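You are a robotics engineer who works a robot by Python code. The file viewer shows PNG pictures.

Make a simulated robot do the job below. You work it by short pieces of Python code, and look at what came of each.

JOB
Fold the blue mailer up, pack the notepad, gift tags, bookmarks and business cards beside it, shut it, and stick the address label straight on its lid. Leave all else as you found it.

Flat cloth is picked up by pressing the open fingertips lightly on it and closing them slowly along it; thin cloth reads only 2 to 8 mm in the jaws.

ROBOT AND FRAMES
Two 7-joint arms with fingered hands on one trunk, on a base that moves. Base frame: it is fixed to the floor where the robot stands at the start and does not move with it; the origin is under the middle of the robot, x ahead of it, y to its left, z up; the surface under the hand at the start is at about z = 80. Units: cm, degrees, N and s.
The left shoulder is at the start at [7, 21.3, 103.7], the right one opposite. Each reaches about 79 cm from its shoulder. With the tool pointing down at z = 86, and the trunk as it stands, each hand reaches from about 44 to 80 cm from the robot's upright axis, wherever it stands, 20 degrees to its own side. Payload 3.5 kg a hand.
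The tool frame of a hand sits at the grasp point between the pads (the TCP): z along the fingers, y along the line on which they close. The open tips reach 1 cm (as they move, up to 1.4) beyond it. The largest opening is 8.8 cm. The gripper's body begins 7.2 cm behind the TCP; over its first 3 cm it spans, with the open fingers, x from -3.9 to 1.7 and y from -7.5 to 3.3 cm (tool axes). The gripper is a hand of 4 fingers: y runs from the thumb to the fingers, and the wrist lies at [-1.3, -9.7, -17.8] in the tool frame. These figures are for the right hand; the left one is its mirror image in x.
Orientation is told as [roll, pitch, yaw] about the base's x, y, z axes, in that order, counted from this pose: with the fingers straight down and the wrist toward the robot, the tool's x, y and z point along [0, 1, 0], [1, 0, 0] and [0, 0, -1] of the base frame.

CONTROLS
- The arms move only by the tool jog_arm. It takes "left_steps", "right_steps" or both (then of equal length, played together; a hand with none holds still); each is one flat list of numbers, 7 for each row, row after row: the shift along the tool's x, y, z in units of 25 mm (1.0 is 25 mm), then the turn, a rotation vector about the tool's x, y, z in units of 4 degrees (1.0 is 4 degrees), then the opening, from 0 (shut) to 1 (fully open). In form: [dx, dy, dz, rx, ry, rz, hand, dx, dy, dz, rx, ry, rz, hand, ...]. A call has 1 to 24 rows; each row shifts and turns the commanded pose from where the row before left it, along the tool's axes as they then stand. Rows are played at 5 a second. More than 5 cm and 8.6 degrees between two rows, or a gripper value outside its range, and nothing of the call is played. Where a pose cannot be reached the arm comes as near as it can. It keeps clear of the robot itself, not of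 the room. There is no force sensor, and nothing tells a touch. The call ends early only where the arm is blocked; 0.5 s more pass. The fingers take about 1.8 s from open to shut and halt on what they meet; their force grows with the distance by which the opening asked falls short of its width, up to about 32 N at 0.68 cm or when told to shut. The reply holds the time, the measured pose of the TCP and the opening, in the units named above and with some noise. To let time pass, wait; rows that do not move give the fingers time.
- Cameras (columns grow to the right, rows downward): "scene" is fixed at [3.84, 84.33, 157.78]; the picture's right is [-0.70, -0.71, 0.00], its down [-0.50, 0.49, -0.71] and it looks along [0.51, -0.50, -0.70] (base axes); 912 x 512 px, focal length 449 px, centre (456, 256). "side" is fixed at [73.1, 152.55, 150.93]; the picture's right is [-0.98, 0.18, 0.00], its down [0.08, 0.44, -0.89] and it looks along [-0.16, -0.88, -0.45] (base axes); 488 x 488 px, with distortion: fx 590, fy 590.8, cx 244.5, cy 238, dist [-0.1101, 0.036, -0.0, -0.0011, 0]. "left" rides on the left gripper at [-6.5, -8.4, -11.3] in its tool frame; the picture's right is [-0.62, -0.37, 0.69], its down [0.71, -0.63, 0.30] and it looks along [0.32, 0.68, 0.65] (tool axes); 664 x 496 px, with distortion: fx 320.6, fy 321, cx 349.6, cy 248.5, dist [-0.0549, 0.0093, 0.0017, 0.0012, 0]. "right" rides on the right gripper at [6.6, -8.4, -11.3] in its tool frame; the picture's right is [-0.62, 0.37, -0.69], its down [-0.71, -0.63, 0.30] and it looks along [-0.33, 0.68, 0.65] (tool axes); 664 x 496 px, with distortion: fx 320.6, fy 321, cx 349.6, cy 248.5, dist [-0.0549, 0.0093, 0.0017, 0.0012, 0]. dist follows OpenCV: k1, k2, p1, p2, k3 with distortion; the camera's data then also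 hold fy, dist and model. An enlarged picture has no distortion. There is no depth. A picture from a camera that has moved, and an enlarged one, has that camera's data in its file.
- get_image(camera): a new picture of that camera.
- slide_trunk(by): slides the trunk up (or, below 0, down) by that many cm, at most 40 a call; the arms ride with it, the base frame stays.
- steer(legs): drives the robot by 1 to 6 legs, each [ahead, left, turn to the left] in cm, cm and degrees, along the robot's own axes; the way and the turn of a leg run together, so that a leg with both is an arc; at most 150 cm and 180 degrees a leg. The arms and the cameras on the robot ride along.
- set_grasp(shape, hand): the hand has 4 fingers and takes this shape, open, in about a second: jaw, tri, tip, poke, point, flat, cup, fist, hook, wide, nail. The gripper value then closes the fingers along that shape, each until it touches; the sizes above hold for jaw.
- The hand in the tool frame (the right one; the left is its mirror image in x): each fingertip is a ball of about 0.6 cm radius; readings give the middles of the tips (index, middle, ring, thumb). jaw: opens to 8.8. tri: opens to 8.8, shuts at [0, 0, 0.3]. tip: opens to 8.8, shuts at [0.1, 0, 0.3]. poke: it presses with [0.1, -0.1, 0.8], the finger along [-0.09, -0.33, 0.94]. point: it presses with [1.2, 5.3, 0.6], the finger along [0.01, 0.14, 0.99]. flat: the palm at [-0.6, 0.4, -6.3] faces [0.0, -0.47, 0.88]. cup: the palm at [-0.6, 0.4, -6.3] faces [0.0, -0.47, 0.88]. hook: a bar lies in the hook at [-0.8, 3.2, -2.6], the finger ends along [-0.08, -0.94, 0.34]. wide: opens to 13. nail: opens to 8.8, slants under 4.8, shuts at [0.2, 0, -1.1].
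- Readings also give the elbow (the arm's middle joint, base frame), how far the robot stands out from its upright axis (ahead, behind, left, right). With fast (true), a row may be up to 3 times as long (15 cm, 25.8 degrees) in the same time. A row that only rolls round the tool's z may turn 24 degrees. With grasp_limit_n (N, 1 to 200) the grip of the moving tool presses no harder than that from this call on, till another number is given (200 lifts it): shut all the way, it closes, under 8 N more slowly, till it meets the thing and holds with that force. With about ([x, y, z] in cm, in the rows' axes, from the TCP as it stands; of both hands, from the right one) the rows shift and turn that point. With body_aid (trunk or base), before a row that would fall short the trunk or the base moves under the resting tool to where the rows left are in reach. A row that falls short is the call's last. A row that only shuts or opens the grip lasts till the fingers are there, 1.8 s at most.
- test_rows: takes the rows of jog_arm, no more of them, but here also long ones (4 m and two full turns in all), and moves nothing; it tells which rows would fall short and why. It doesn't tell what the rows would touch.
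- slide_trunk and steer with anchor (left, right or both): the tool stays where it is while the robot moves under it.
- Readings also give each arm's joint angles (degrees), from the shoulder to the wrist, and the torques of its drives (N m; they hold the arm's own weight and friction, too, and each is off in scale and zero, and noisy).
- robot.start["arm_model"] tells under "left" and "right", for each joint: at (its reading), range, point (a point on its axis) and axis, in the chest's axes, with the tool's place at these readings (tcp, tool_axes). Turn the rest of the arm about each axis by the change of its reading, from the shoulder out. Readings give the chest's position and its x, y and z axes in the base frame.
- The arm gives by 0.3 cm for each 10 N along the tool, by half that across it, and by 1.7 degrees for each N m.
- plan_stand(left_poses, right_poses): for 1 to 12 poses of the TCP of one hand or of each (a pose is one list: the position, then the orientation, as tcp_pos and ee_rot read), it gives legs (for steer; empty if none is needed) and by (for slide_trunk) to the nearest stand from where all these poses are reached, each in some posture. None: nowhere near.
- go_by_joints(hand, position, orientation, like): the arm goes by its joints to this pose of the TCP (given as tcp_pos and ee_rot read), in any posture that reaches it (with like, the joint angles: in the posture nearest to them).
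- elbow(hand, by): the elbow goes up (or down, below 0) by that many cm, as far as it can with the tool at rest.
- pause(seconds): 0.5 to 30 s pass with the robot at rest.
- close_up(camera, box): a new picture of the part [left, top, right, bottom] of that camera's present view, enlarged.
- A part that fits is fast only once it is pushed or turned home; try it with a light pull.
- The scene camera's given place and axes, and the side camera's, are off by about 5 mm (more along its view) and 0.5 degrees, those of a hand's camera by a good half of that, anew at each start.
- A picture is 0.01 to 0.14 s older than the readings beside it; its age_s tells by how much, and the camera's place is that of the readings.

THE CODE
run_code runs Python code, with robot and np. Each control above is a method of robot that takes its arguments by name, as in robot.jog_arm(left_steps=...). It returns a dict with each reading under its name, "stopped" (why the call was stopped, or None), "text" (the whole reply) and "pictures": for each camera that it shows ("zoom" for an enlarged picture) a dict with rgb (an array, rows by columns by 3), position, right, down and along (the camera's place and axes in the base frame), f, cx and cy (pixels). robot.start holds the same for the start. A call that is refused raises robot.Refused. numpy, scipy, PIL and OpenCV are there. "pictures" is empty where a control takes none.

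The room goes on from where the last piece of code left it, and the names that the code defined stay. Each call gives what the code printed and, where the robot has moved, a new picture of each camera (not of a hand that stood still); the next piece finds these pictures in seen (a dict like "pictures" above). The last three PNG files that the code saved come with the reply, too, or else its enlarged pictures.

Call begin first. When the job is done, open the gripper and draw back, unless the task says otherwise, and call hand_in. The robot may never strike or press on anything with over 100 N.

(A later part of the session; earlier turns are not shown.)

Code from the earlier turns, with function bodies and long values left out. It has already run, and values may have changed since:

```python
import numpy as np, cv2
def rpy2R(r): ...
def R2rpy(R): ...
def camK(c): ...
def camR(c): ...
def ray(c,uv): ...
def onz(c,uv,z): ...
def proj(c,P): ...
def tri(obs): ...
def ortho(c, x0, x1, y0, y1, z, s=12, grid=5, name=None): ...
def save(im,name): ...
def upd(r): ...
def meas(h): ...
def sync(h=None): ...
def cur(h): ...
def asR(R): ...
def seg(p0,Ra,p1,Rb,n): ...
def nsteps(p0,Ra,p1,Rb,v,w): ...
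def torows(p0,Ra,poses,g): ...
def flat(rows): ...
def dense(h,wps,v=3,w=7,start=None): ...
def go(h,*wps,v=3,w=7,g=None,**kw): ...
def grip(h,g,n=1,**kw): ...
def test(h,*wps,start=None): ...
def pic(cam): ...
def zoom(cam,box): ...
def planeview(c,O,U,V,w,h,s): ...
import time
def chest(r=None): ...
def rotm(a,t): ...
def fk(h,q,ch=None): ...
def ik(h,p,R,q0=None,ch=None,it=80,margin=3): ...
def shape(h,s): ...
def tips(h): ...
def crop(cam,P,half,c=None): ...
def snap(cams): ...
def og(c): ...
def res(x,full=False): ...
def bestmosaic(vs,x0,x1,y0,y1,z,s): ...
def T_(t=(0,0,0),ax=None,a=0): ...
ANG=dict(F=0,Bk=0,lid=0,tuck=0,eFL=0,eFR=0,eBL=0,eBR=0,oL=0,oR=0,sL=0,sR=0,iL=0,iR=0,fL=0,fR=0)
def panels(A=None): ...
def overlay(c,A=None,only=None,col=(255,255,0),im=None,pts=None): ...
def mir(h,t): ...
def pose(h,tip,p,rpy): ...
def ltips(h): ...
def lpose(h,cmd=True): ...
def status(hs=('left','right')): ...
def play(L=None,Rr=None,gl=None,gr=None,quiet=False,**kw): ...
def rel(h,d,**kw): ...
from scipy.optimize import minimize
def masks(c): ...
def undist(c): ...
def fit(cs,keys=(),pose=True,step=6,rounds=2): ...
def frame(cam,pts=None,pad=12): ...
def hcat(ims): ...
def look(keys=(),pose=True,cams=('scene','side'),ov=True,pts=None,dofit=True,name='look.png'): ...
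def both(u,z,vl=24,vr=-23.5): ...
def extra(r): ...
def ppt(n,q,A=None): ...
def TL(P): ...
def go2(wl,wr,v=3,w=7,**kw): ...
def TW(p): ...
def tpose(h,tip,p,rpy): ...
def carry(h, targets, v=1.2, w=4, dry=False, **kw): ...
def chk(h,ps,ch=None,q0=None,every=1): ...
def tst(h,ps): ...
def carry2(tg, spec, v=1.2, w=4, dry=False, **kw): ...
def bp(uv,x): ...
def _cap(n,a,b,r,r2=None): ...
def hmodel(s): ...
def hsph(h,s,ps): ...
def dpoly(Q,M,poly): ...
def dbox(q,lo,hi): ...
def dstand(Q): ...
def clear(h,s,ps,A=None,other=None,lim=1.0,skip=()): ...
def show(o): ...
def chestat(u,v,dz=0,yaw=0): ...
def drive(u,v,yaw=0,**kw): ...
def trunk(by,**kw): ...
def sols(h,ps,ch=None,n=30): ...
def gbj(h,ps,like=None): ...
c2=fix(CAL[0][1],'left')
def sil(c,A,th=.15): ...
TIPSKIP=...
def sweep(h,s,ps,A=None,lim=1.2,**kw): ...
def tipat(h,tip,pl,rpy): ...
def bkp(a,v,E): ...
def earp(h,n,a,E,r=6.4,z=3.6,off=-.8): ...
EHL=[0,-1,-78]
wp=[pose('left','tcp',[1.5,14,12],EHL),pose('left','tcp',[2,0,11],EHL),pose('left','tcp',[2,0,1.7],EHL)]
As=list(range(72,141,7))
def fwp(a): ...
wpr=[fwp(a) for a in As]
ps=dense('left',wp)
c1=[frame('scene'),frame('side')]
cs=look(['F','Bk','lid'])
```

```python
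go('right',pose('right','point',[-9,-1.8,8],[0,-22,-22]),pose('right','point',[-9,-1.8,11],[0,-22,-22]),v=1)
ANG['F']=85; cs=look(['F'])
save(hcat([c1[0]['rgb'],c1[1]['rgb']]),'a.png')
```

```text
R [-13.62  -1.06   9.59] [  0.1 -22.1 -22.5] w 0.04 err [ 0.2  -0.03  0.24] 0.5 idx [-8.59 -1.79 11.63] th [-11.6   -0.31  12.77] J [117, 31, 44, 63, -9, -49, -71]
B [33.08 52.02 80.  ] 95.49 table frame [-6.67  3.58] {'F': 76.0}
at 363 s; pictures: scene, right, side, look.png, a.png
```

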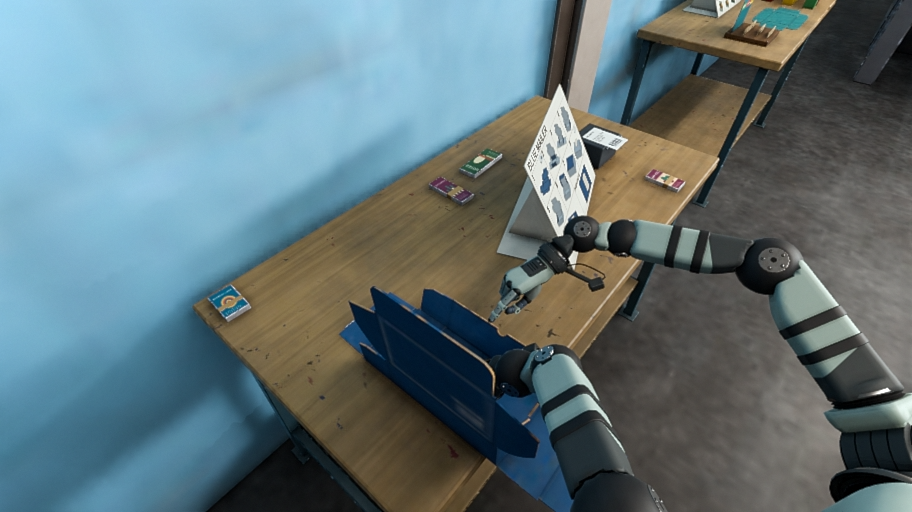

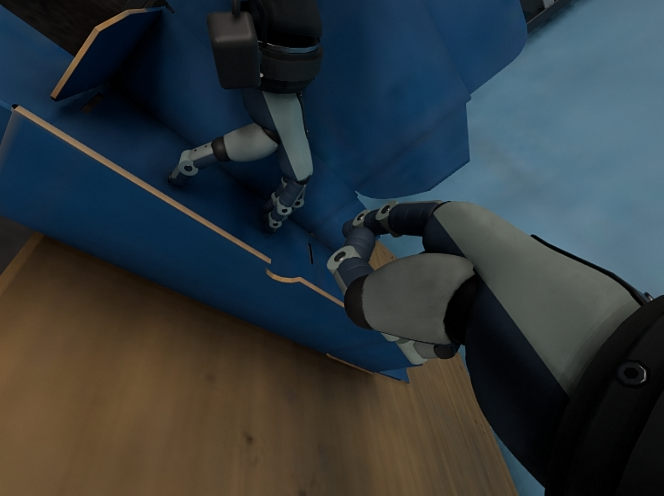

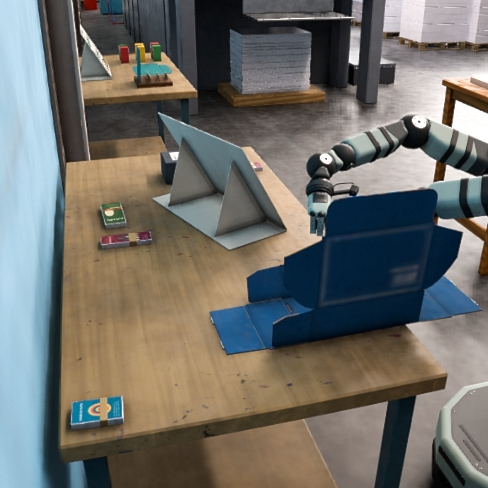

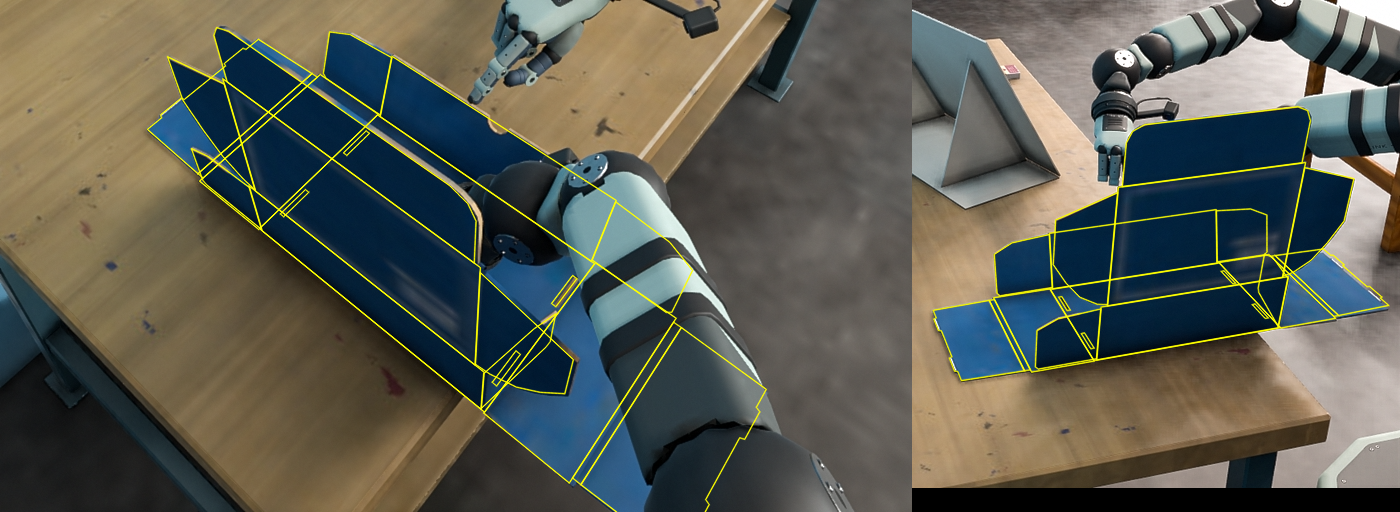

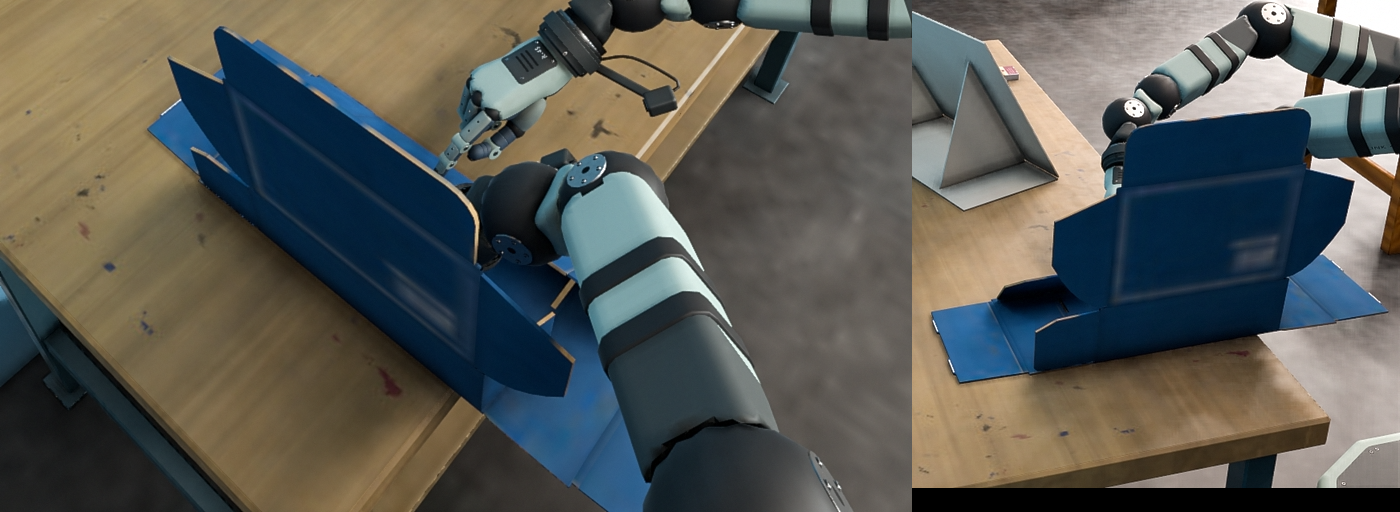

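```python
def fwp(a): return pose('right','point',ppt('F',[-5.9,-3.8,-.75],{'F':a}),[0,-22,-12])
As=list(range(66,139,6))
wpr=[fwp(a) for a in As]
sweep('right','point',wpr,[{'F':max(a,76)} for a in As],skip=['idxT','idx3'],other=('left',1.0,cur('left'))); chk('right',wpr)
go('right',pose('right','point',[-12.5,-3.8,10],[0,-22,-12]),pose('right','point',[-12.5,-3.8,5.5],[0,-22,-12]),quiet=True)
go('right',*wpr,v=1.0); c1=[frame('scene'),frame('side'),pic('right')]
go('right',*wpr[-2:5:-1],v=1.0); c2=pic('right')
go('right',*wpr[5::-1],v=1.0)
ANG['F']=138; fit(c1[:2],['F'],pose=False)
ANG['F']=90; cs=look(['F','Bk','lid']); save(hcat([c1[2]['rgb'],c2['rgb']]),'a.png')
```

```text
right clear: idx2/F:0.8
right worst 0.19 min [ 92.  12.  58.  11.   0. -82. -90.] max [ 97.  14.  59.  27.   4. -69. -88.]
NOTE: right hand out of reach, approached as far as the arm can: row 2 (row 2: the arm is stretched; short by 0.5 cm and 1.0 degrees)
STOPPED None
R [-16.93  -3.67   8.45] [  0.1 -22.1 -13.1] w 0.04 err [0.44 0.21 4.6 ] 1.1 idx [-11.85  -3.57  10.49] th [-15.07  -2.6   11.63] J [99, 18, 56, 20, -8, -80, -78]
Traceback (most recent call last):
  File "code51", line 6, in <module>
    go('right',pose('right','point',[-12.5,-3.8,10],[0,-22,-12]),pose('right','point',[-12.5,-3.8,5.5],[0,-22,-12]),quiet=True)
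    ~~^^^^^^^^^^^^^^^^^^^^^^^^^^^^^^^^^^^^^^^^^^^^^^^^^^^^^^^^^^^^^^^^^^^^^^^^^^^^^^^^^^^^^^^^^^^^^^^^^^^^^^^^^^^^^^^^^^^^^^^^^
RuntimeError: move ended early
at 366 s; pictures: scene, right, side
```

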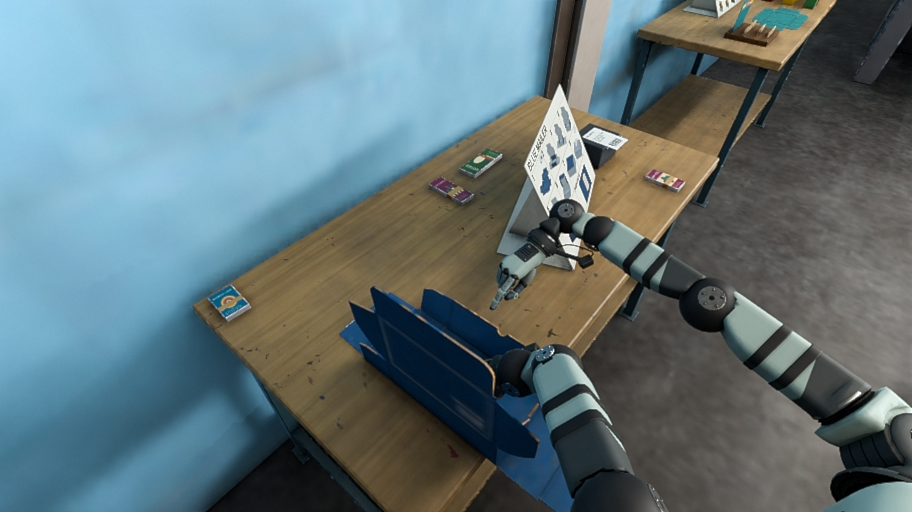

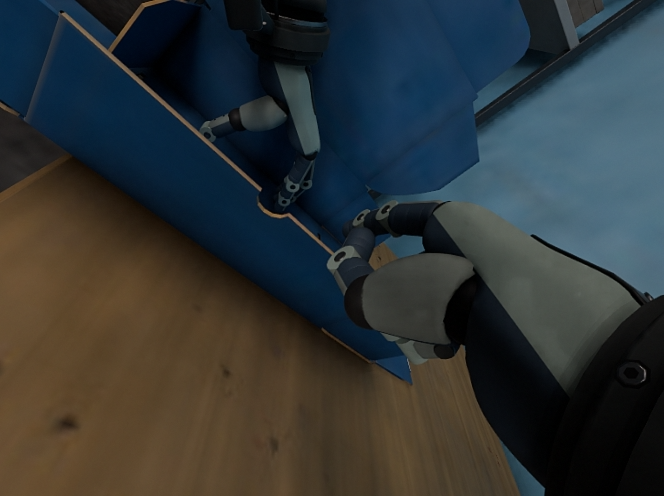

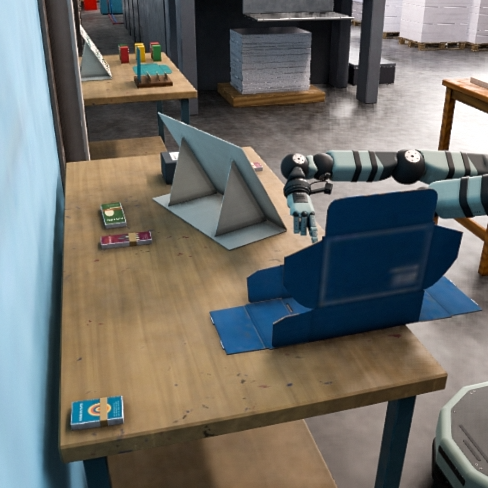

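```python
def fwp(a): return pose('right','point',ppt('F',[-5.9,3.3,-.75],{'F':a}),[0,-22,-15])
wpr=[fwp(a) for a in As]
sweep('right','point',wpr,[{'F':max(a,76)} for a in As],skip=['idxT','idx3'],lim=2,other=('left',1.0,cur('left'))); chk('right',wpr)
go('right',pose('right','point',[-12.5,3.3,10],[0,-22,-15]),pose('right','point',[-12.5,3.3,5.5],[0,-22,-15]),quiet=True)
go('right',*wpr,v=1.0); c1=[frame('scene'),frame('side'),pic('right')]
go('right',*wpr[-2:5:-1],v=1.0); c2=pic('right')
go('right',*wpr[5::-1],v=1.0)
ANG['F']=138; fit(c1[:2],['F'],pose=False)
ANG['F']=90; cs=look(['F','Bk','lid']); save(hcat([c1[2]['rgb'],c2['rgb']]),'a.png')
```

```text
right clear: palm/other:0.6 idx2/F:0.7 idx1/other:0.9 idx1/F:1.8
right worst 0.02 min [114.  30.  37.  70. -17. -50. -78.] max [116.  36.  39.  74. -15. -42. -76.]
R [-9.23  3.56  3.34] [ -0.4 -22.4 -14.8] w 0.04 err [-0.1   0.08  0.36] 0.5 idx [-4.16  3.51  5.39] th [-7.35  4.6   6.51] J [116, 30, 38, 75, -17, -41, -75]
R [-12.77   3.72   4.45] [ -0.4 -21.9 -14.8] w 0.04 err [-0.25  0.24  0.05] 0.4 idx [-7.68  3.67  6.46] th [-10.86   4.75   7.61] J [118, 33, 36, 74, -18, -45, -75]
R [-16.09   3.64   3.66] [ -0.3 -21.9 -14.9] w 8.03 err [0.02 0.16 0.1 ] 0.3 idx [-11.1    3.57   5.57] th [-14.17   4.66   6.82] J [116, 36, 35, 72, -19, -49, -76]
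B [33.08 52.02 80.  ] 95.49 table frame [-6.67  3.58] {'F': 136.5}
B [32.98 52.02 80.  ] 95.49 table frame [-6.77  3.59] {'F': 96.7, 'Bk': 86.7, 'lid': -0.2}
at 378 s; pictures: scene, right, side, look.png, a.png
```

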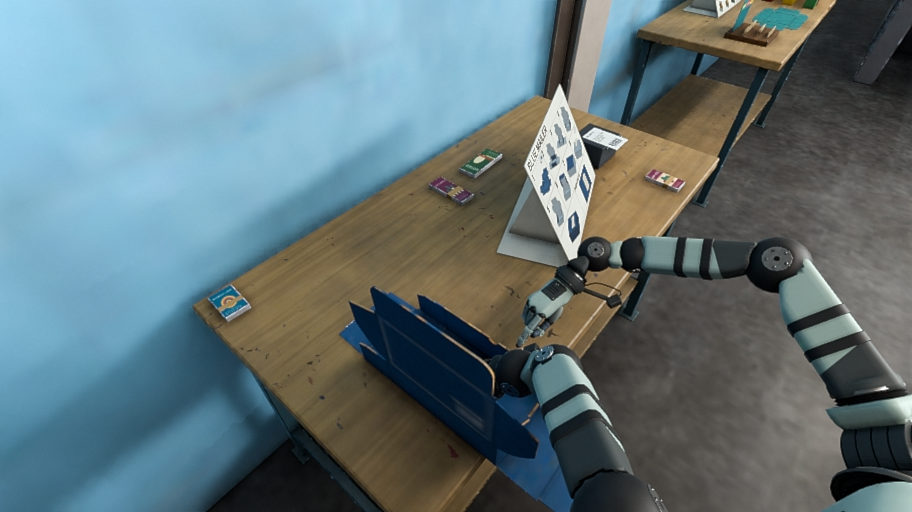

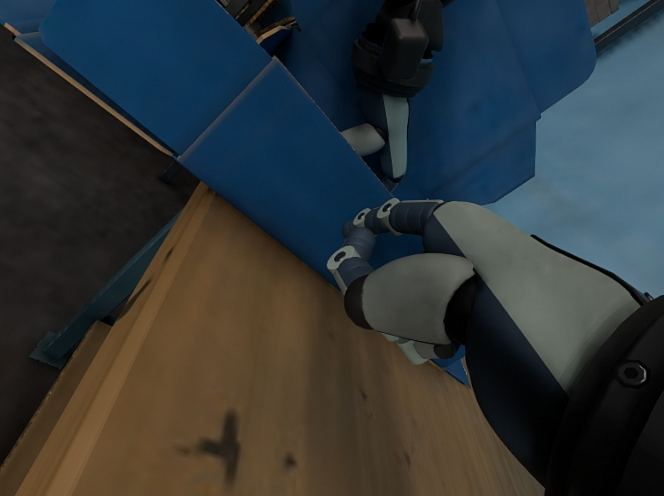

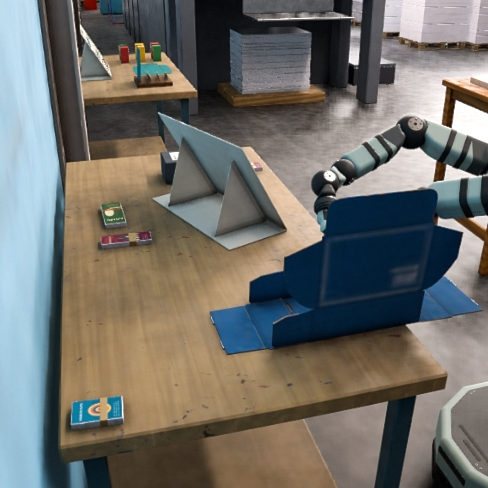

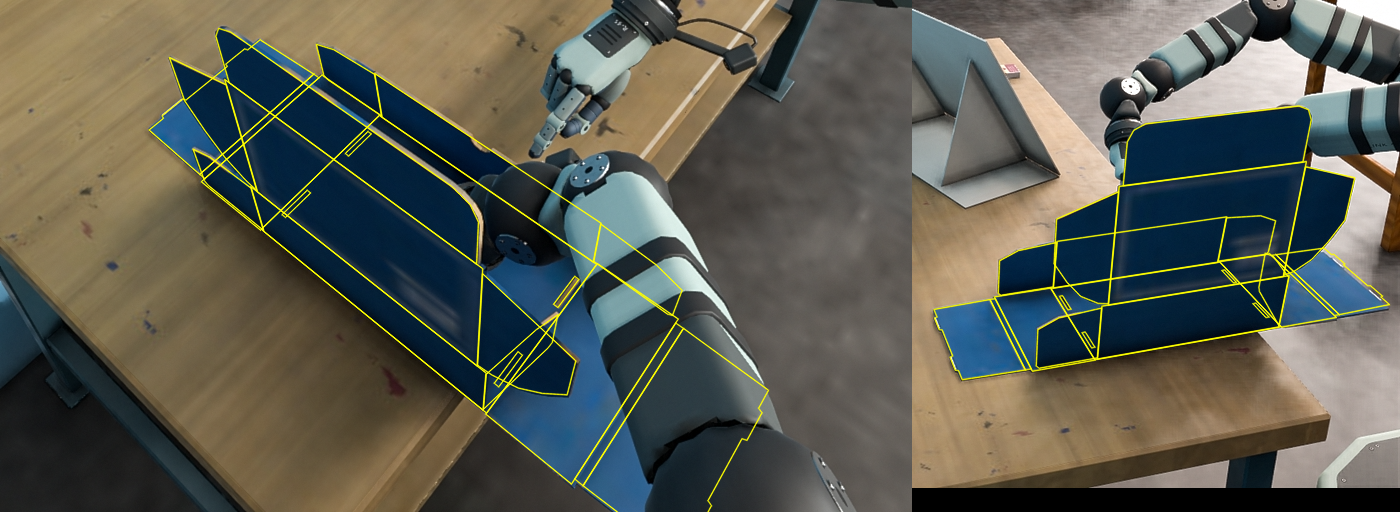

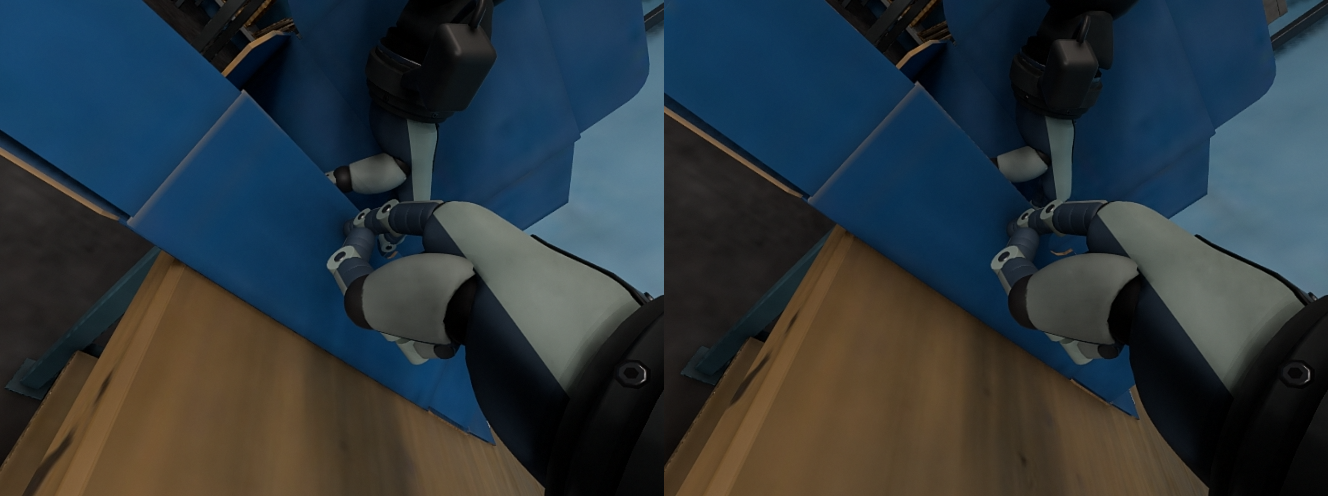

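```python
ANG['F']=92
As=[-16]+list(range(0,121,8))
wp=[earp('right','eFL',a,[0,-33,np.interp(a,[0,60,120],[38,22,3])]) for a in As]
pre=[tipat('right','point',[-12,10,5.5],[0,-25,55]),tipat('right','point',[-11.5,18,4],[0,-33,40])]
ps=dense('right',pre+wp[:1]); sweep('right','point',ps,other=('left',1.0,cur('left')))
sweep('right','point',wp,[{'eFL':max(a,0)} for a in As],skip=['idxT','idx3'],other=('left',1.0,cur('left'))); chk('right',ps+wp); tst('right',pre+wp)
```

```text
right clear: 
right clear: idx2/eFL:0.8
right worst 3.01 min [124. -20. -27.  86. -81. -37. -90.] max [148.  64.  42. 141.  69.  67.  58.]
right right hand would fall short: row 3, 4, 5, 6, 7, 8, 9, 10, 11, 12, 13, 14, 15, 16, 17, 18, 19 (row 3: joint 4 at its end (1 is at the shoulder); short by 0.6 cm and 1.0 degrees; another posture of the arm reaches the last pose; with body_aid the robot looks for a place from which the rows are in reach)
at 380 s; pictures: scene, side
```

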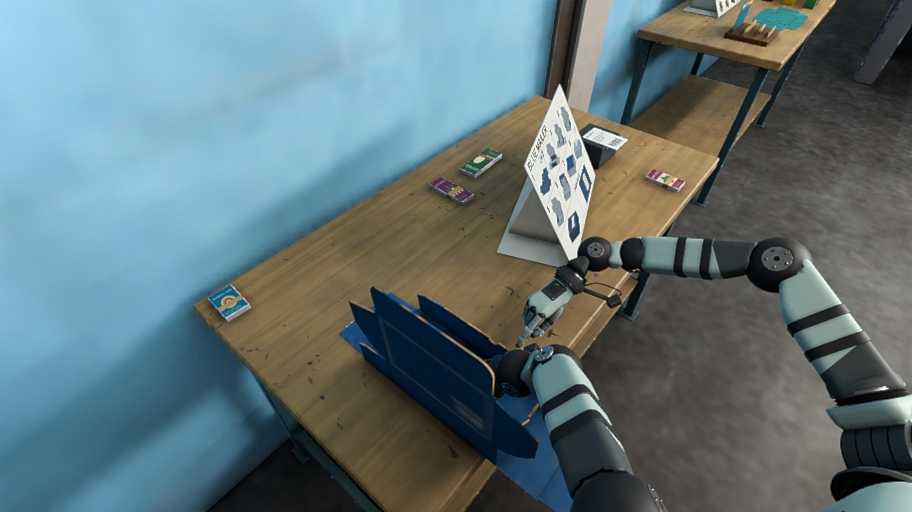

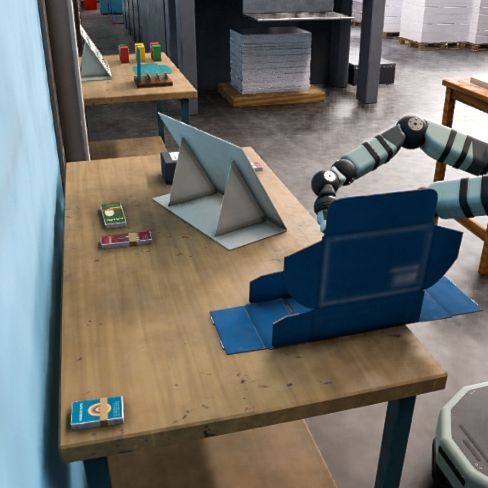

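```python
for pit,y0,y1,y2 in [(-20,55,35,15),(-15,55,35,15),(-12,60,40,20)]:
    wp=[earp('right','eFL',a,[0,pit,np.interp(a,[0,60,120],[y0,y1,y2])],z=4,r=6.5) for a in As]
    pre=[tipat('right','point',[-12,10,5.5],[0,-20,62]),tipat('right','point',[-11.5,18,4.2],[0,pit,y0])]
    sweep('right','point',wp,[{'eFL':max(a,0)} for a in As],skip=['idxT','idx3'],other=('left',1.0,cur('left'))); chk('right',dense('right',pre)+wp); tst('right',pre+wp)
```

```text
right clear: ring1/eFL:0.4 ring2/eFL:0.4 ring1/F:0.6 idx2/eFL:0.7 ring2/F:0.7
right worst 0.03 min [124.   2.  11.  83. -16. -41. -80.] max [154.  55.  36. 140.  29.  38.   7.]
right every row is in reach
right clear: ring1/eFL:0.2 ring2/eFL:0.3 ring1/F:0.5 idx2/eFL:0.6 ring2/F:0.7 palm/other:0.9 mid1/eFL:1.2 mid2/eFL:1.2
right worst 0.05 min [124.   3.  13.  83. -16. -41. -77.] max [156.  51.  36. 138.  27.  28.   4.]
right every row is in reach
right clear: ring1/eFL:-0.4 ring2/eFL:-0.3 palm/other:0.1 ring1/F:0.3 ring2/F:0.4 idx2/eFL:0.5 ring1/other:0.5 mid1/eFL:0.7 mid2/eFL:0.8
right worst 0.05 min [124.   9.  14.  83. -16. -41. -78.] max [154.  47.  35. 134.  23.  21.  -7.]
right every row is in reach
at 383 s; pictures: scene, side
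```

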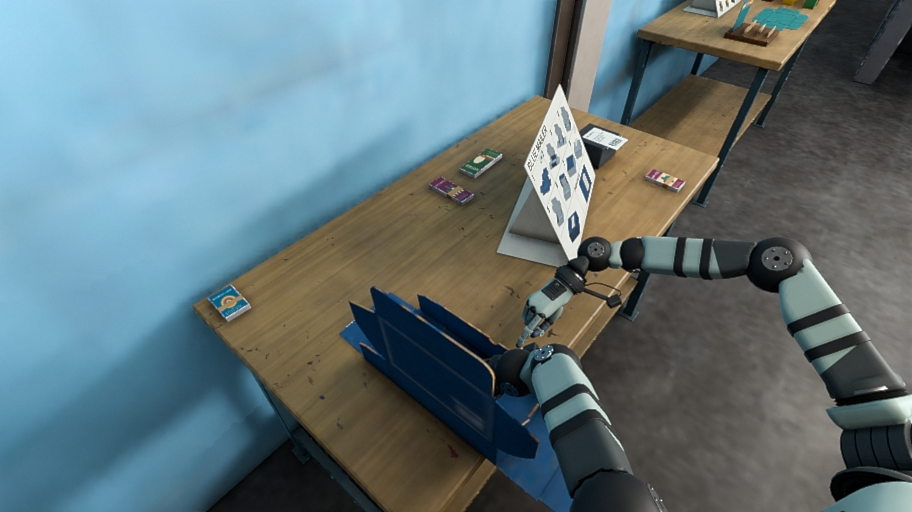

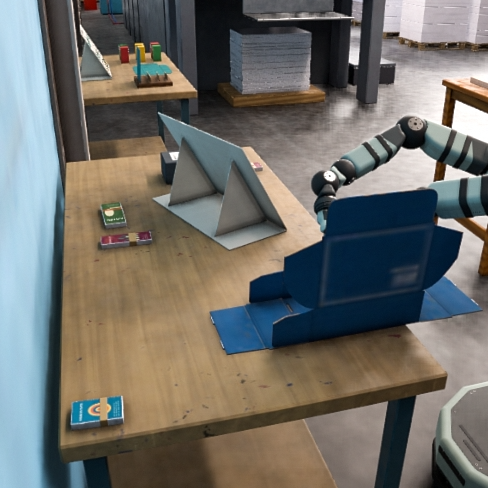

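```python
pit,y0,y1,y2=-20,55,35,10
wp=[earp('right','eFL',a,[0,pit,np.interp(a,[0,60,120],[y0,y1,y2])],z=4,r=6.5) for a in As]
pre=[tipat('right','point',[-12,10,5.5],[0,-20,62]),tipat('right','point',[-11.5,18,4.2],[0,pit,y0])]
go('right',*pre,wp[0],quiet=True); go('right',*wp[1:],v=.9); c1=pic('right')
go('right',*wp[-2:7:-1],v=1.3)
go('right',tipat('right','point',[-4,19,12],[0,-15,35]))
ANG['eFL']=80; cs=look(['F','Bk']); save(hcat([overlay(c1,{'eFL':120},only=['eFL','F']),overlay(pic('right'),only=['e','F'])]),'a.png')
```

```text
R [-3.82 14.42  2.4 ] [ -0.  -20.  -80.8] w 0.01 err [ 0.02  0.26 -0.03] 0.1 idx [-1.89  9.73  4.23] th [-2.1  12.99  5.51] J [149, -6, 37, 129, 34, 32, 21]
R [-6.73 19.87  2.48] [ -0.2 -19.9 -54.4] w 8.04 err [0.02 0.15 0.02] 0.2 idx [-2.98 16.54  4.22] th [-4.54 19.35  5.59] J [147, 27, 26, 141, 1, 33, -43]
R [-7.76 22.54 10.87] [ -0.4 -14.9 -55.6] w 8.04 err [-0.09  0.09 -0.07] 0.4 idx [-4.01 19.02 12.18] th [-5.43 21.76 13.81] J [167, 31, 35, 142, 19, 10, -25]
B [32.94 52.02 80.  ] 95.49 table frame [-6.81  3.6 ] {'F': 92.2, 'Bk': 86.7}
at 400 s; pictures: scene, right, side, look.png, a.png
```

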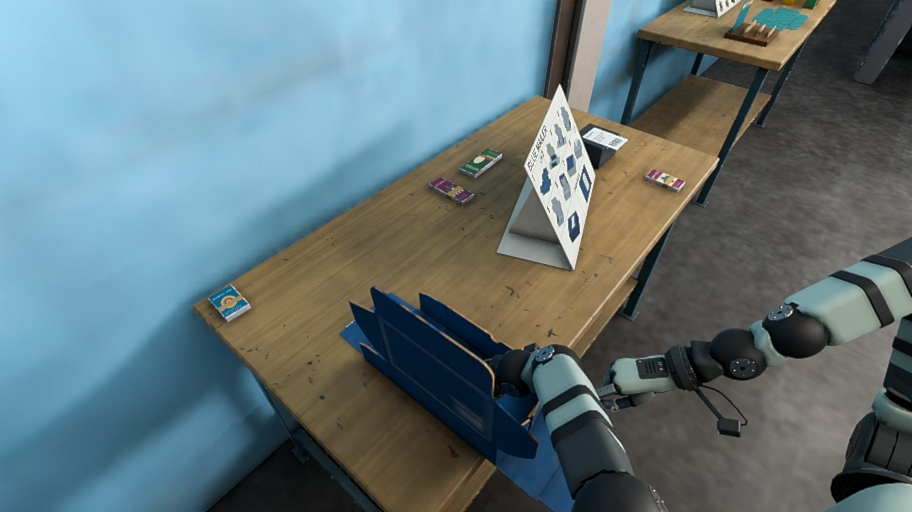

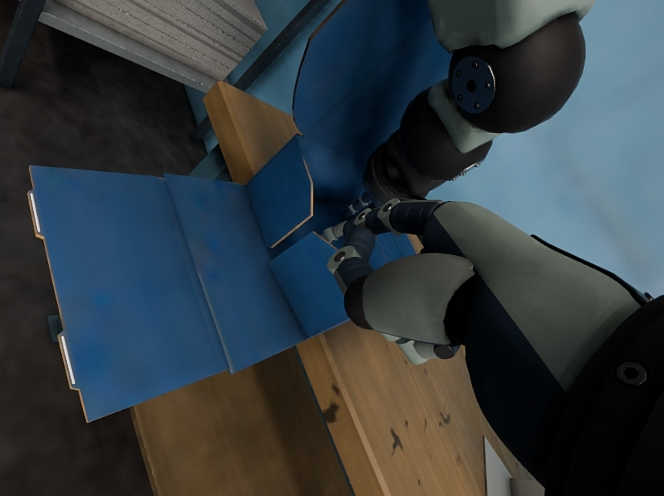

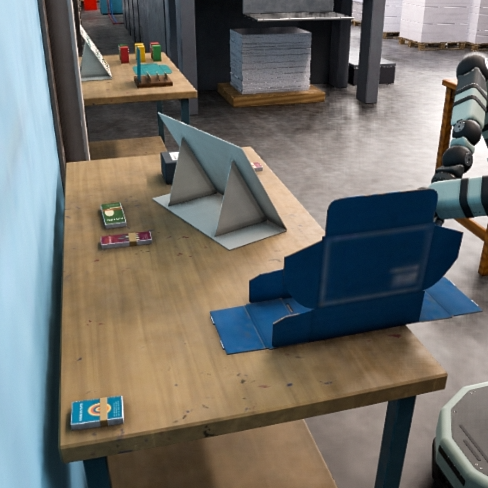

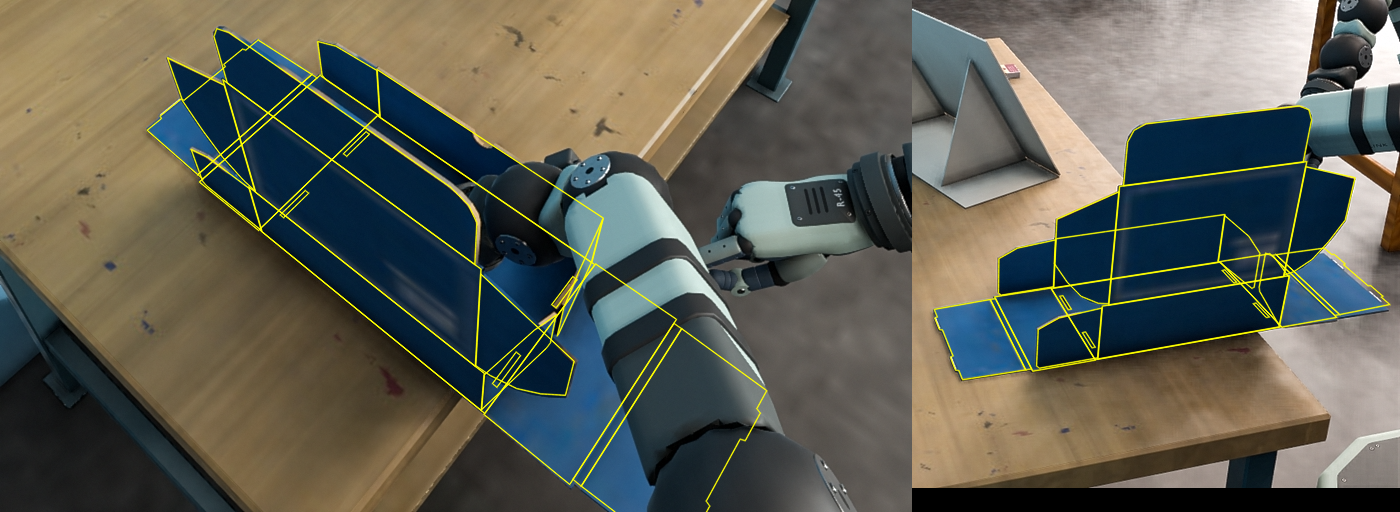

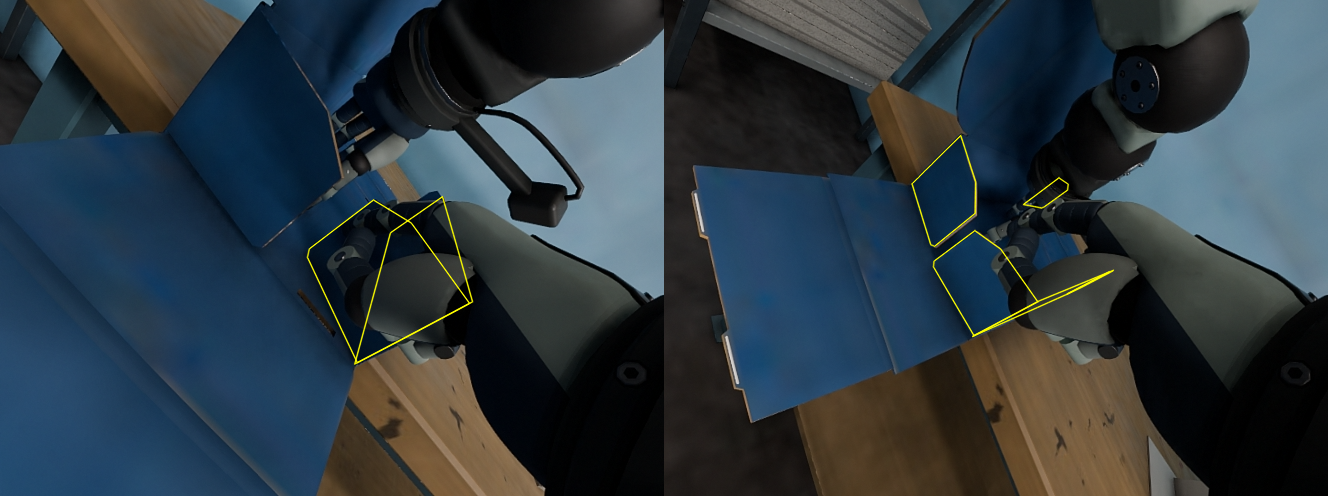

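```python
h11=r'''
class Wall:
    def __init__(s,th=(0,0,0),tp=(0,0,0)): s.th=np.array(th,float); s.tp=np.array(tp,float); s.L=np.array([16.3,15.6,15.6])
    def pts(s,th=None):
        a=np.radians(np.cumsum(s.th if th is None else th)); P=[np.array([12.48,.17])]
        for l,ai in zip((7.85,.72,7.6),a): P.append(P[-1]+l*np.array([np.cos(ai),np.sin(ai)]))
        P.append(P[-1]+.35*np.array([np.cos(a[2]),np.sin(a[2])])); return np.array(P)
    def pen(s,th,C,r):
        P=s.pts(th); out=[]
        for i in range(3):
            e=P[i+1]-P[i]; t=np.clip((C-P[i])@e/(e@e),0,1); out.append(r+.15-np.linalg.norm(C-P[i]-t[:,None]*e,axis=1))
        return np.array(out)
    def E(s,th,C,r):
        d=np.abs(th-s.tp); el=np.where(d<22.9,.415*d*d,19*d-19*22.9/2); P=s.pts(th)
        e=(s.L*(.085*th*th+el)).sum()+4*max(th[0]-80,0)**2+400*max(th[0]-90,0)**2+400*np.sum(np.maximum(th[1:]-125,0)**2)
        e+=57.3*(4.4*(P[1,1]/2)+4.4*(P[2,1]+P[3,1])/2)*1.0
        e+=1e5*(np.maximum(s.pen(th,C,r),0)**2).sum()
        if P[4,0]<12.5 and th.sum()>200: e+=1e5*max(.33-P[4,1],0)**2
        if th.sum()>230:
            n=np.array([-(P[1]-P[0])[1],(P[1]-P[0])[0]])/7.85; e+=1e5*max(.6-(P[3]-P[0])@n,0)**2
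        return e
    def step(s,C,r):
        for k in range(2):
            o=minimize(s.E,s.th,args=(C,r),method='L-BFGS-B',bounds=[(t-7,t+7) for t in s.th]); s.th=o.x
        s.tp=np.clip(s.tp,s.th-22.9,s.th+22.9)
def h2d(h,sh,ps,sg):
    n,Q,r=hsph(h,sh,ps); q=Lc(Q); m=np.abs(q[:,0])<8.2+r*.5; return [a for a,b in zip(n,m) if b],np.stack([sg*q[m,1],q[m,2]],1),r[m]
def simw(w,h,sh,pss,sg,every=4,draw=None):
    tiles=[]
    for i,ps in enumerate(pss):
        n,C,r=h2d(h,sh[i] if isinstance(sh,list) else sh,ps,sg); w.step(C,r)
        if i%every==0 or i==len(pss)-1:
            p=w.pen(w.th,C,r); con={f'{n[j]}/{"osi"[k]}:{p[k,j]:.2f}' for k,j in zip(*np.where(p>0.001))}
            if not draw: print(i,w.th.round(),w.pts()[3].round(1),sorted(con))
            im=np.full((230,260,3),255,np.uint8); f=lambda a:(int((30-a[0])*8),int(200-a[1]*8))
            cv2.line(im,f((12.48,.17)),f((-3,.17)),(0,0,200),2); P=w.pts()
            for j in range(4): cv2.line(im,f(P[j]),f(P[j+1]),(0,0,200),2)
            for c_,r_ in zip(C,r): cv2.circle(im,f(c_),int(r_*8),(90,90,90),1)
            cv2.putText(im,f'{i} {w.th.round().astype(int).tolist()}',(3,12),0,.4,(200,0,0),1); cv2.putText(im,' '.join(sorted(con))[:44],(3,225),0,.33,(200,0,0),1); tiles.append(im)
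    if draw:
        tiles+=[np.full_like(tiles[0],255)]*(-len(tiles)%6); save(np.vstack([np.hstack(tiles[i:i+6]) for i in range(0,len(tiles),6)]),draw)
def wp_(h,tip,sg,v,z,pit,u=0,yaw=0): return pose(h,tip,[u,sg*v,z],[0,pit,-90*sg+yaw])
'''
open('h11.py','w').write(h11); exec(h11)
def path1(h,sg,u):
    K=[(27.9,-1,-22),(27.9,1,-22),(27.3,4,-22),(25.8,7,-20),(23.6,9.8,-18),(20.8,12,-15),(17.5,13.6,-12),(14,14.3,-10),(11,14.2,-8),(8.7,13,-5),(7.2,11,0),(6.6,8.8,5),(7,6.8,10),(8.2,5.2,14),(9.2,4.2,16)]
    return [wp_(h,'nthumb',sg,v,z,p,u) for v,z,p in K]
wp=path1('left',1,0); pss=dense('left',wp[1:],v=.6,start=wp[0])
w=Wall(); simw(w,'left','nail',pss,1,every=4,draw='a.png'); print(w.th,w.tp,.83*w.tp)
```

```text
[-4.38 -1.27 -1.06] [0. 0. 0.] [0. 0. 0.]
at 400 s; pictures: a.png
```

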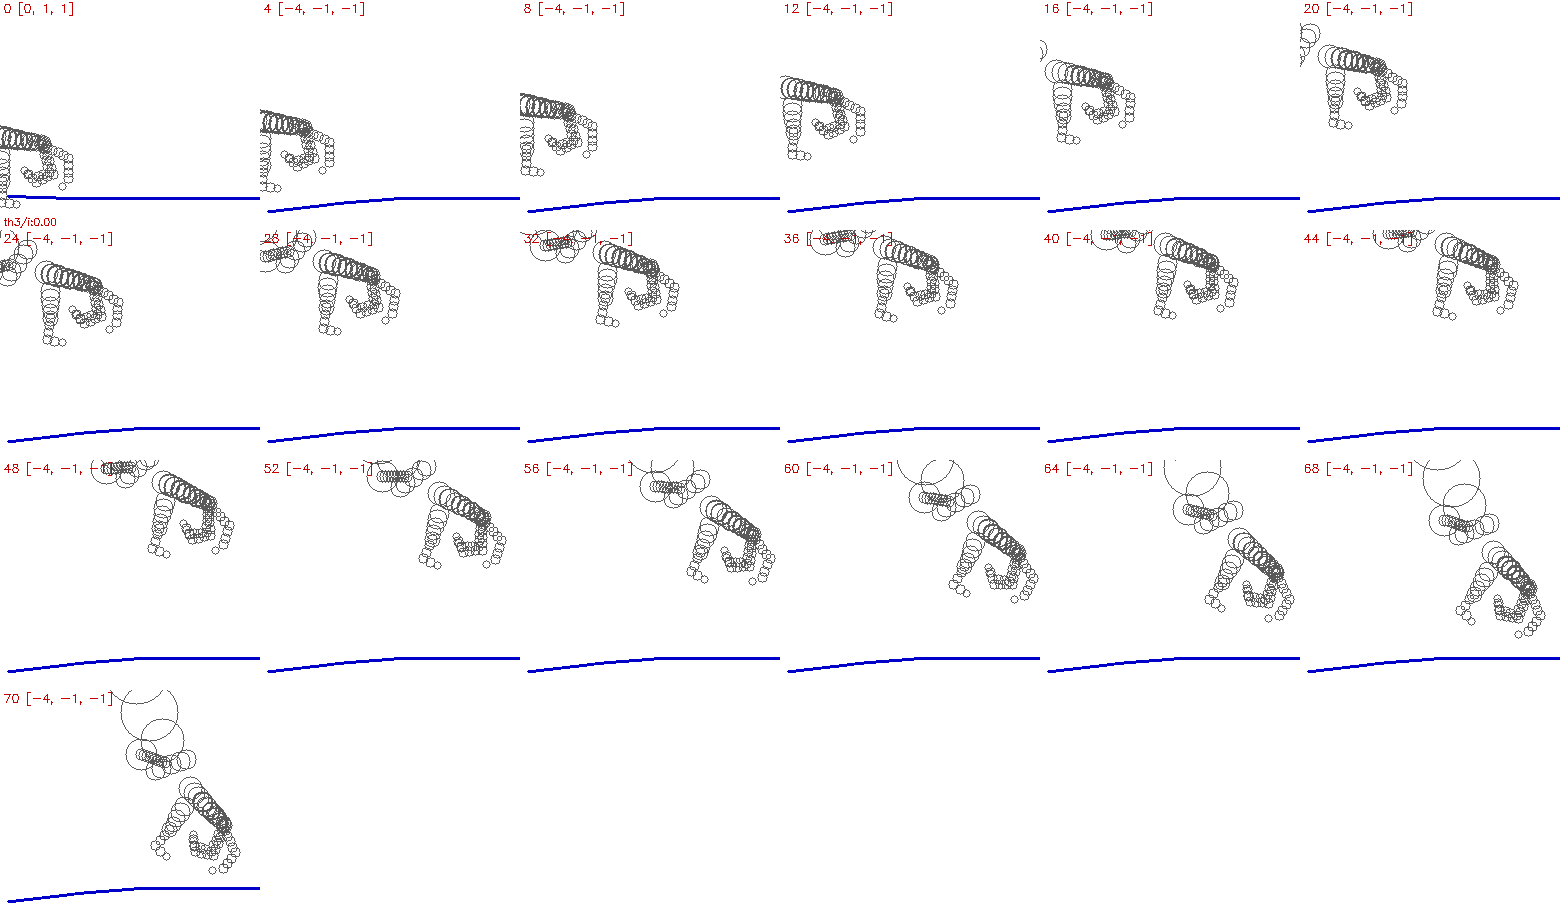

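```python
h11=h11.replace('4.4*','2.9*').replace('(t-7,t+7)','(t-1.5,t+1.5)').replace('for k in range(2):','for k in range(5):'); open('h11.py','w').write(h11); exec(h11)
pss=dense('left',wp[1:],v=.2,start=wp[0])
t0=time.time(); w=Wall(); simw(w,'left','nail',pss,1,every=12,draw='a.png'); print(w.th,w.tp,.83*w.tp,time.time()-t0)
```

```text
[51.36 74.6  76.18] [67.15 51.7  53.28] [55.74 42.91 44.22] 29.410504817962646
at 400 s; pictures: a.png
```

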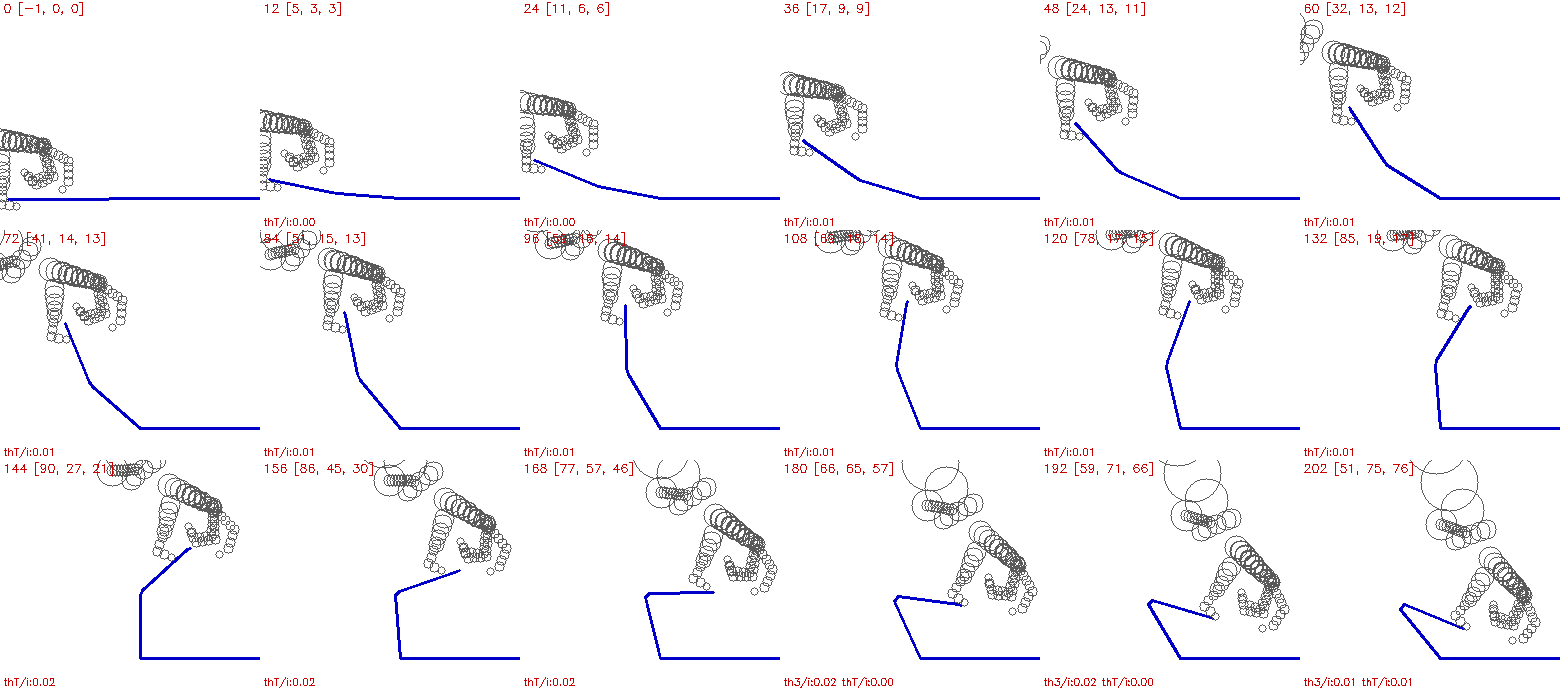

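```python
def path1(h,sg,u):
    K=[(27.9,-1.2,-24),(27.9,1,-22),(27.3,4,-22),(25.8,7,-20),(23.6,9.8,-18),(20.8,12.2,-15),(17.5,13.9,-14),(14,14.7,-14),(11,14.6,-14),(8.7,13.4,-12),(7.4,11.2,-6),(7.1,9,0),(7.4,7.2,5)]
    return [wp_(h,'nthumb',sg,v,z,p,u) for v,z,p in K]
def path2(h,sg,u,a0=140,a1=268,r=4.9,vt=13.25,n=33):
    ps=[];gs=[]
    for a in np.linspace(a0,a1,n):
        t=np.radians(a); f=np.array([11.85,8.2])+r*np.array([np.cos(t),np.sin(t)])+.75*np.array([np.sin(t),-np.cos(t)])
        th=np.array([vt,np.interp(a,[140,200,240,270],[6.6,6,4.6,3.5])]); d=f-th; D=np.linalg.norm(d); g=(D-1.3)/8.7
        pit=-np.degrees(np.arctan2(d[1],-d[0]))-np.degrees(.1/D)
        ps.append(pose(h,np.array([0,-.7-4.3*g,.2]),[u,sg*th[0],th[1]],[0,pit,-90*sg])); gs.append(float(np.clip(g,0,1)))
    return ps,gs
p1=path1('left',1,0); p2,g2=path2('left',1,0); print(np.round(g2,2))
hold=pose('right','tcp',[0,-7.5,1.1],[0,-1,-10])
for (u,v,yw,dz) in [(-59,-37,40,-5),(-62,-30,32,-5),(-56,-36,40,0),(-60,-25,25,0)]:
    ch=chestat(u,v,dz,yw); print(u,v,yw,dz,ik('right',*hold,[120,20,45,70,20,-30,-60],ch)); chk('left',p1,ch,[130,30,40,120,30,30,-30]); chk('left',p2,ch,[130,30,40,120,30,30,-30],every=3)
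sweep('left','nail',p1,{'oL':-80},other=('right',1.0,hold),lim=2)
for i in range(0,33,8): print(show(clear('left',round(g2[i],2),p2[i],{'oL':-80},other=('right',1.0,hold),lim=2)))
```

```text
[0.66 0.67 0.67 0.67 0.67 0.67 0.66 0.66 0.66 0.65 0.64 0.63 0.62 0.61
 0.6  0.58 0.57 0.56 0.54 0.52 0.5  0.48 0.45 0.43 0.4  0.37 0.34 0.3
 0.27 0.23 0.2  0.16 0.12]
-59 -37 40 -5 (array([100.32,  -1.25,  37.64,  23.45,  17.65, -45.72, -58.51]), 0.04)
left worst 0 min [123.   1.  30.  63.  -2. -31. -81.] max [144.  58.  47. 132.  26.  22. -44.]
left worst 0.04 min [116.  14.  41.  88. -29. -19. -82.] max [131.  41.  43. 114.  25.  26. -44.]
-62 -30 32 -5 (array([ 96.85,  -5.04,  35.33,  15.22,  12.31, -53.63, -59.62]), 0.03)
left worst 0.51 min [ 47.  10.  48.  57.  10.  12. -76.] max [114.  64. 144. 141.  81.  39. -47.]
left worst 0.04 min [117.  16.  39.  96. -32. -12. -86.] max [134.  41.  45. 124.  31.  42. -35.]
-56 -36 40 0 (array([103.33,   5.9 ,  42.31,  46.88,  18.01, -28.21, -59.28]), 0.01)
left worst 0.01 min [117.   6.  26.  78. -13. -20. -95.] max [142.  62.  44. 136.  24.  24. -43.]
left worst 0.04 min [108.  17.  36.  98. -41.  -9. -95.] max [128.  44.  39. 118.  22.  28. -44.]
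-60 -25 25 0 (array([100.48,  -1.28,  42.17,  39.12,  13.82, -37.89, -65.73]), 0.01)
left worst 5.08 min [ 111.  -20.  -37.   95.  -81.  -10. -105.] max [165.  23.  -2. 141. -21.  42.   2.]
left worst 0.03 min [ 101.   18.   31.  113.  -67.    3. -122.] max [136.  42.  38. 134.  28.  54. -25.]
left clear: 
thT/eFL:0.2 thT/eBL:0.2 th3/eBL:0.4 th3/eFL:0.6 th2/eBL:1.0 th2/eFL:1.3
thT/eFL:-0.1 thT/eBL:0.2 th3/eBL:0.3 th3/eFL:0.5 th2/eBL:0.8 th2/eFL:1.2
thT/eFL:-0.3 th3/eFL:0.1 th3/eBL:0.1 thT/eBL:0.2 th2/eBL:0.5 th2/eFL:0.8
th3/eFL:-0.5 thT/eFL:-0.3 th2/eFL:-0.1 th2/eBL:0.1 th3/eBL:0.1 thT/eBL:0.1 th1/eBL:1.7 th1/eFL:2.0
th3/eFL:-0.3 thT/eFL:-0.3 th2/eFL:-0.0 th3/eBL:0.0 thT/eBL:0.0 th2/eBL:0.3 th1/eBL:1.1 th1/eFL:1.3 ringT/eBL:1.5
at 400 s; pictures: none, as the robot has not moved
```

```python
go('right',tpose('right','tcp',[-26,-16,16],[0,0,10]),quiet=True)
rel('left',[0,0,2],quiet=True); go('left',pose('left','tcp',[1,1,13],EHL),pose('left','tcp',[-1,18,15],[0,0,-88]),quiet=True)
drive(-84,3)
go('left',tpose('left','tcp',[-39,21,16],[0,0,0]),quiet=True)
drive(-84,-36,40); trunk(4); drive(-56,-36,40); status()
cs=look(['F','Bk','oL'])
```

```text
drive stopped in leg 1: the robot was blocked (the scanner: something stands in the base's way); the commanded pose is now the measured one stopped in leg 1: the robot was blocked (the scanner: something stands in the base's way); the commanded pose is now the measured one [-82.89   2.6 ] -0.7
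drive None  [-83.71 -35.76] 40.4
trunk None  101.01
drive None  [-55.71 -35.86] 40.2
L [ 3.04 27.7  20.  ] [ -0.1  -0.1 -50.1] w 8.27 err [0. 0. 0.] 0.0 idx [ 5.81 23.64 19.81] th [-0.13 31.46 19.86] J [162, 40, 55, 124, 66, -15, -10]
R [-25.44   3.94  20.18] [ -0.2   0.  -40.2] w 8.04 err [0. 0. 0.] 0.0 idx [-20.76   1.44  20.16] th [-22.46   3.36  22.52] J [162, 44, 53, 123, 62, -16, -23]
B [32.94 52.02 80.  ] 95.49 table frame [-6.81  3.6 ] {'F': 92.0, 'Bk': 86.7, 'oL': -4.5}
at 423 s; pictures: scene, right, left, side, look.png
```

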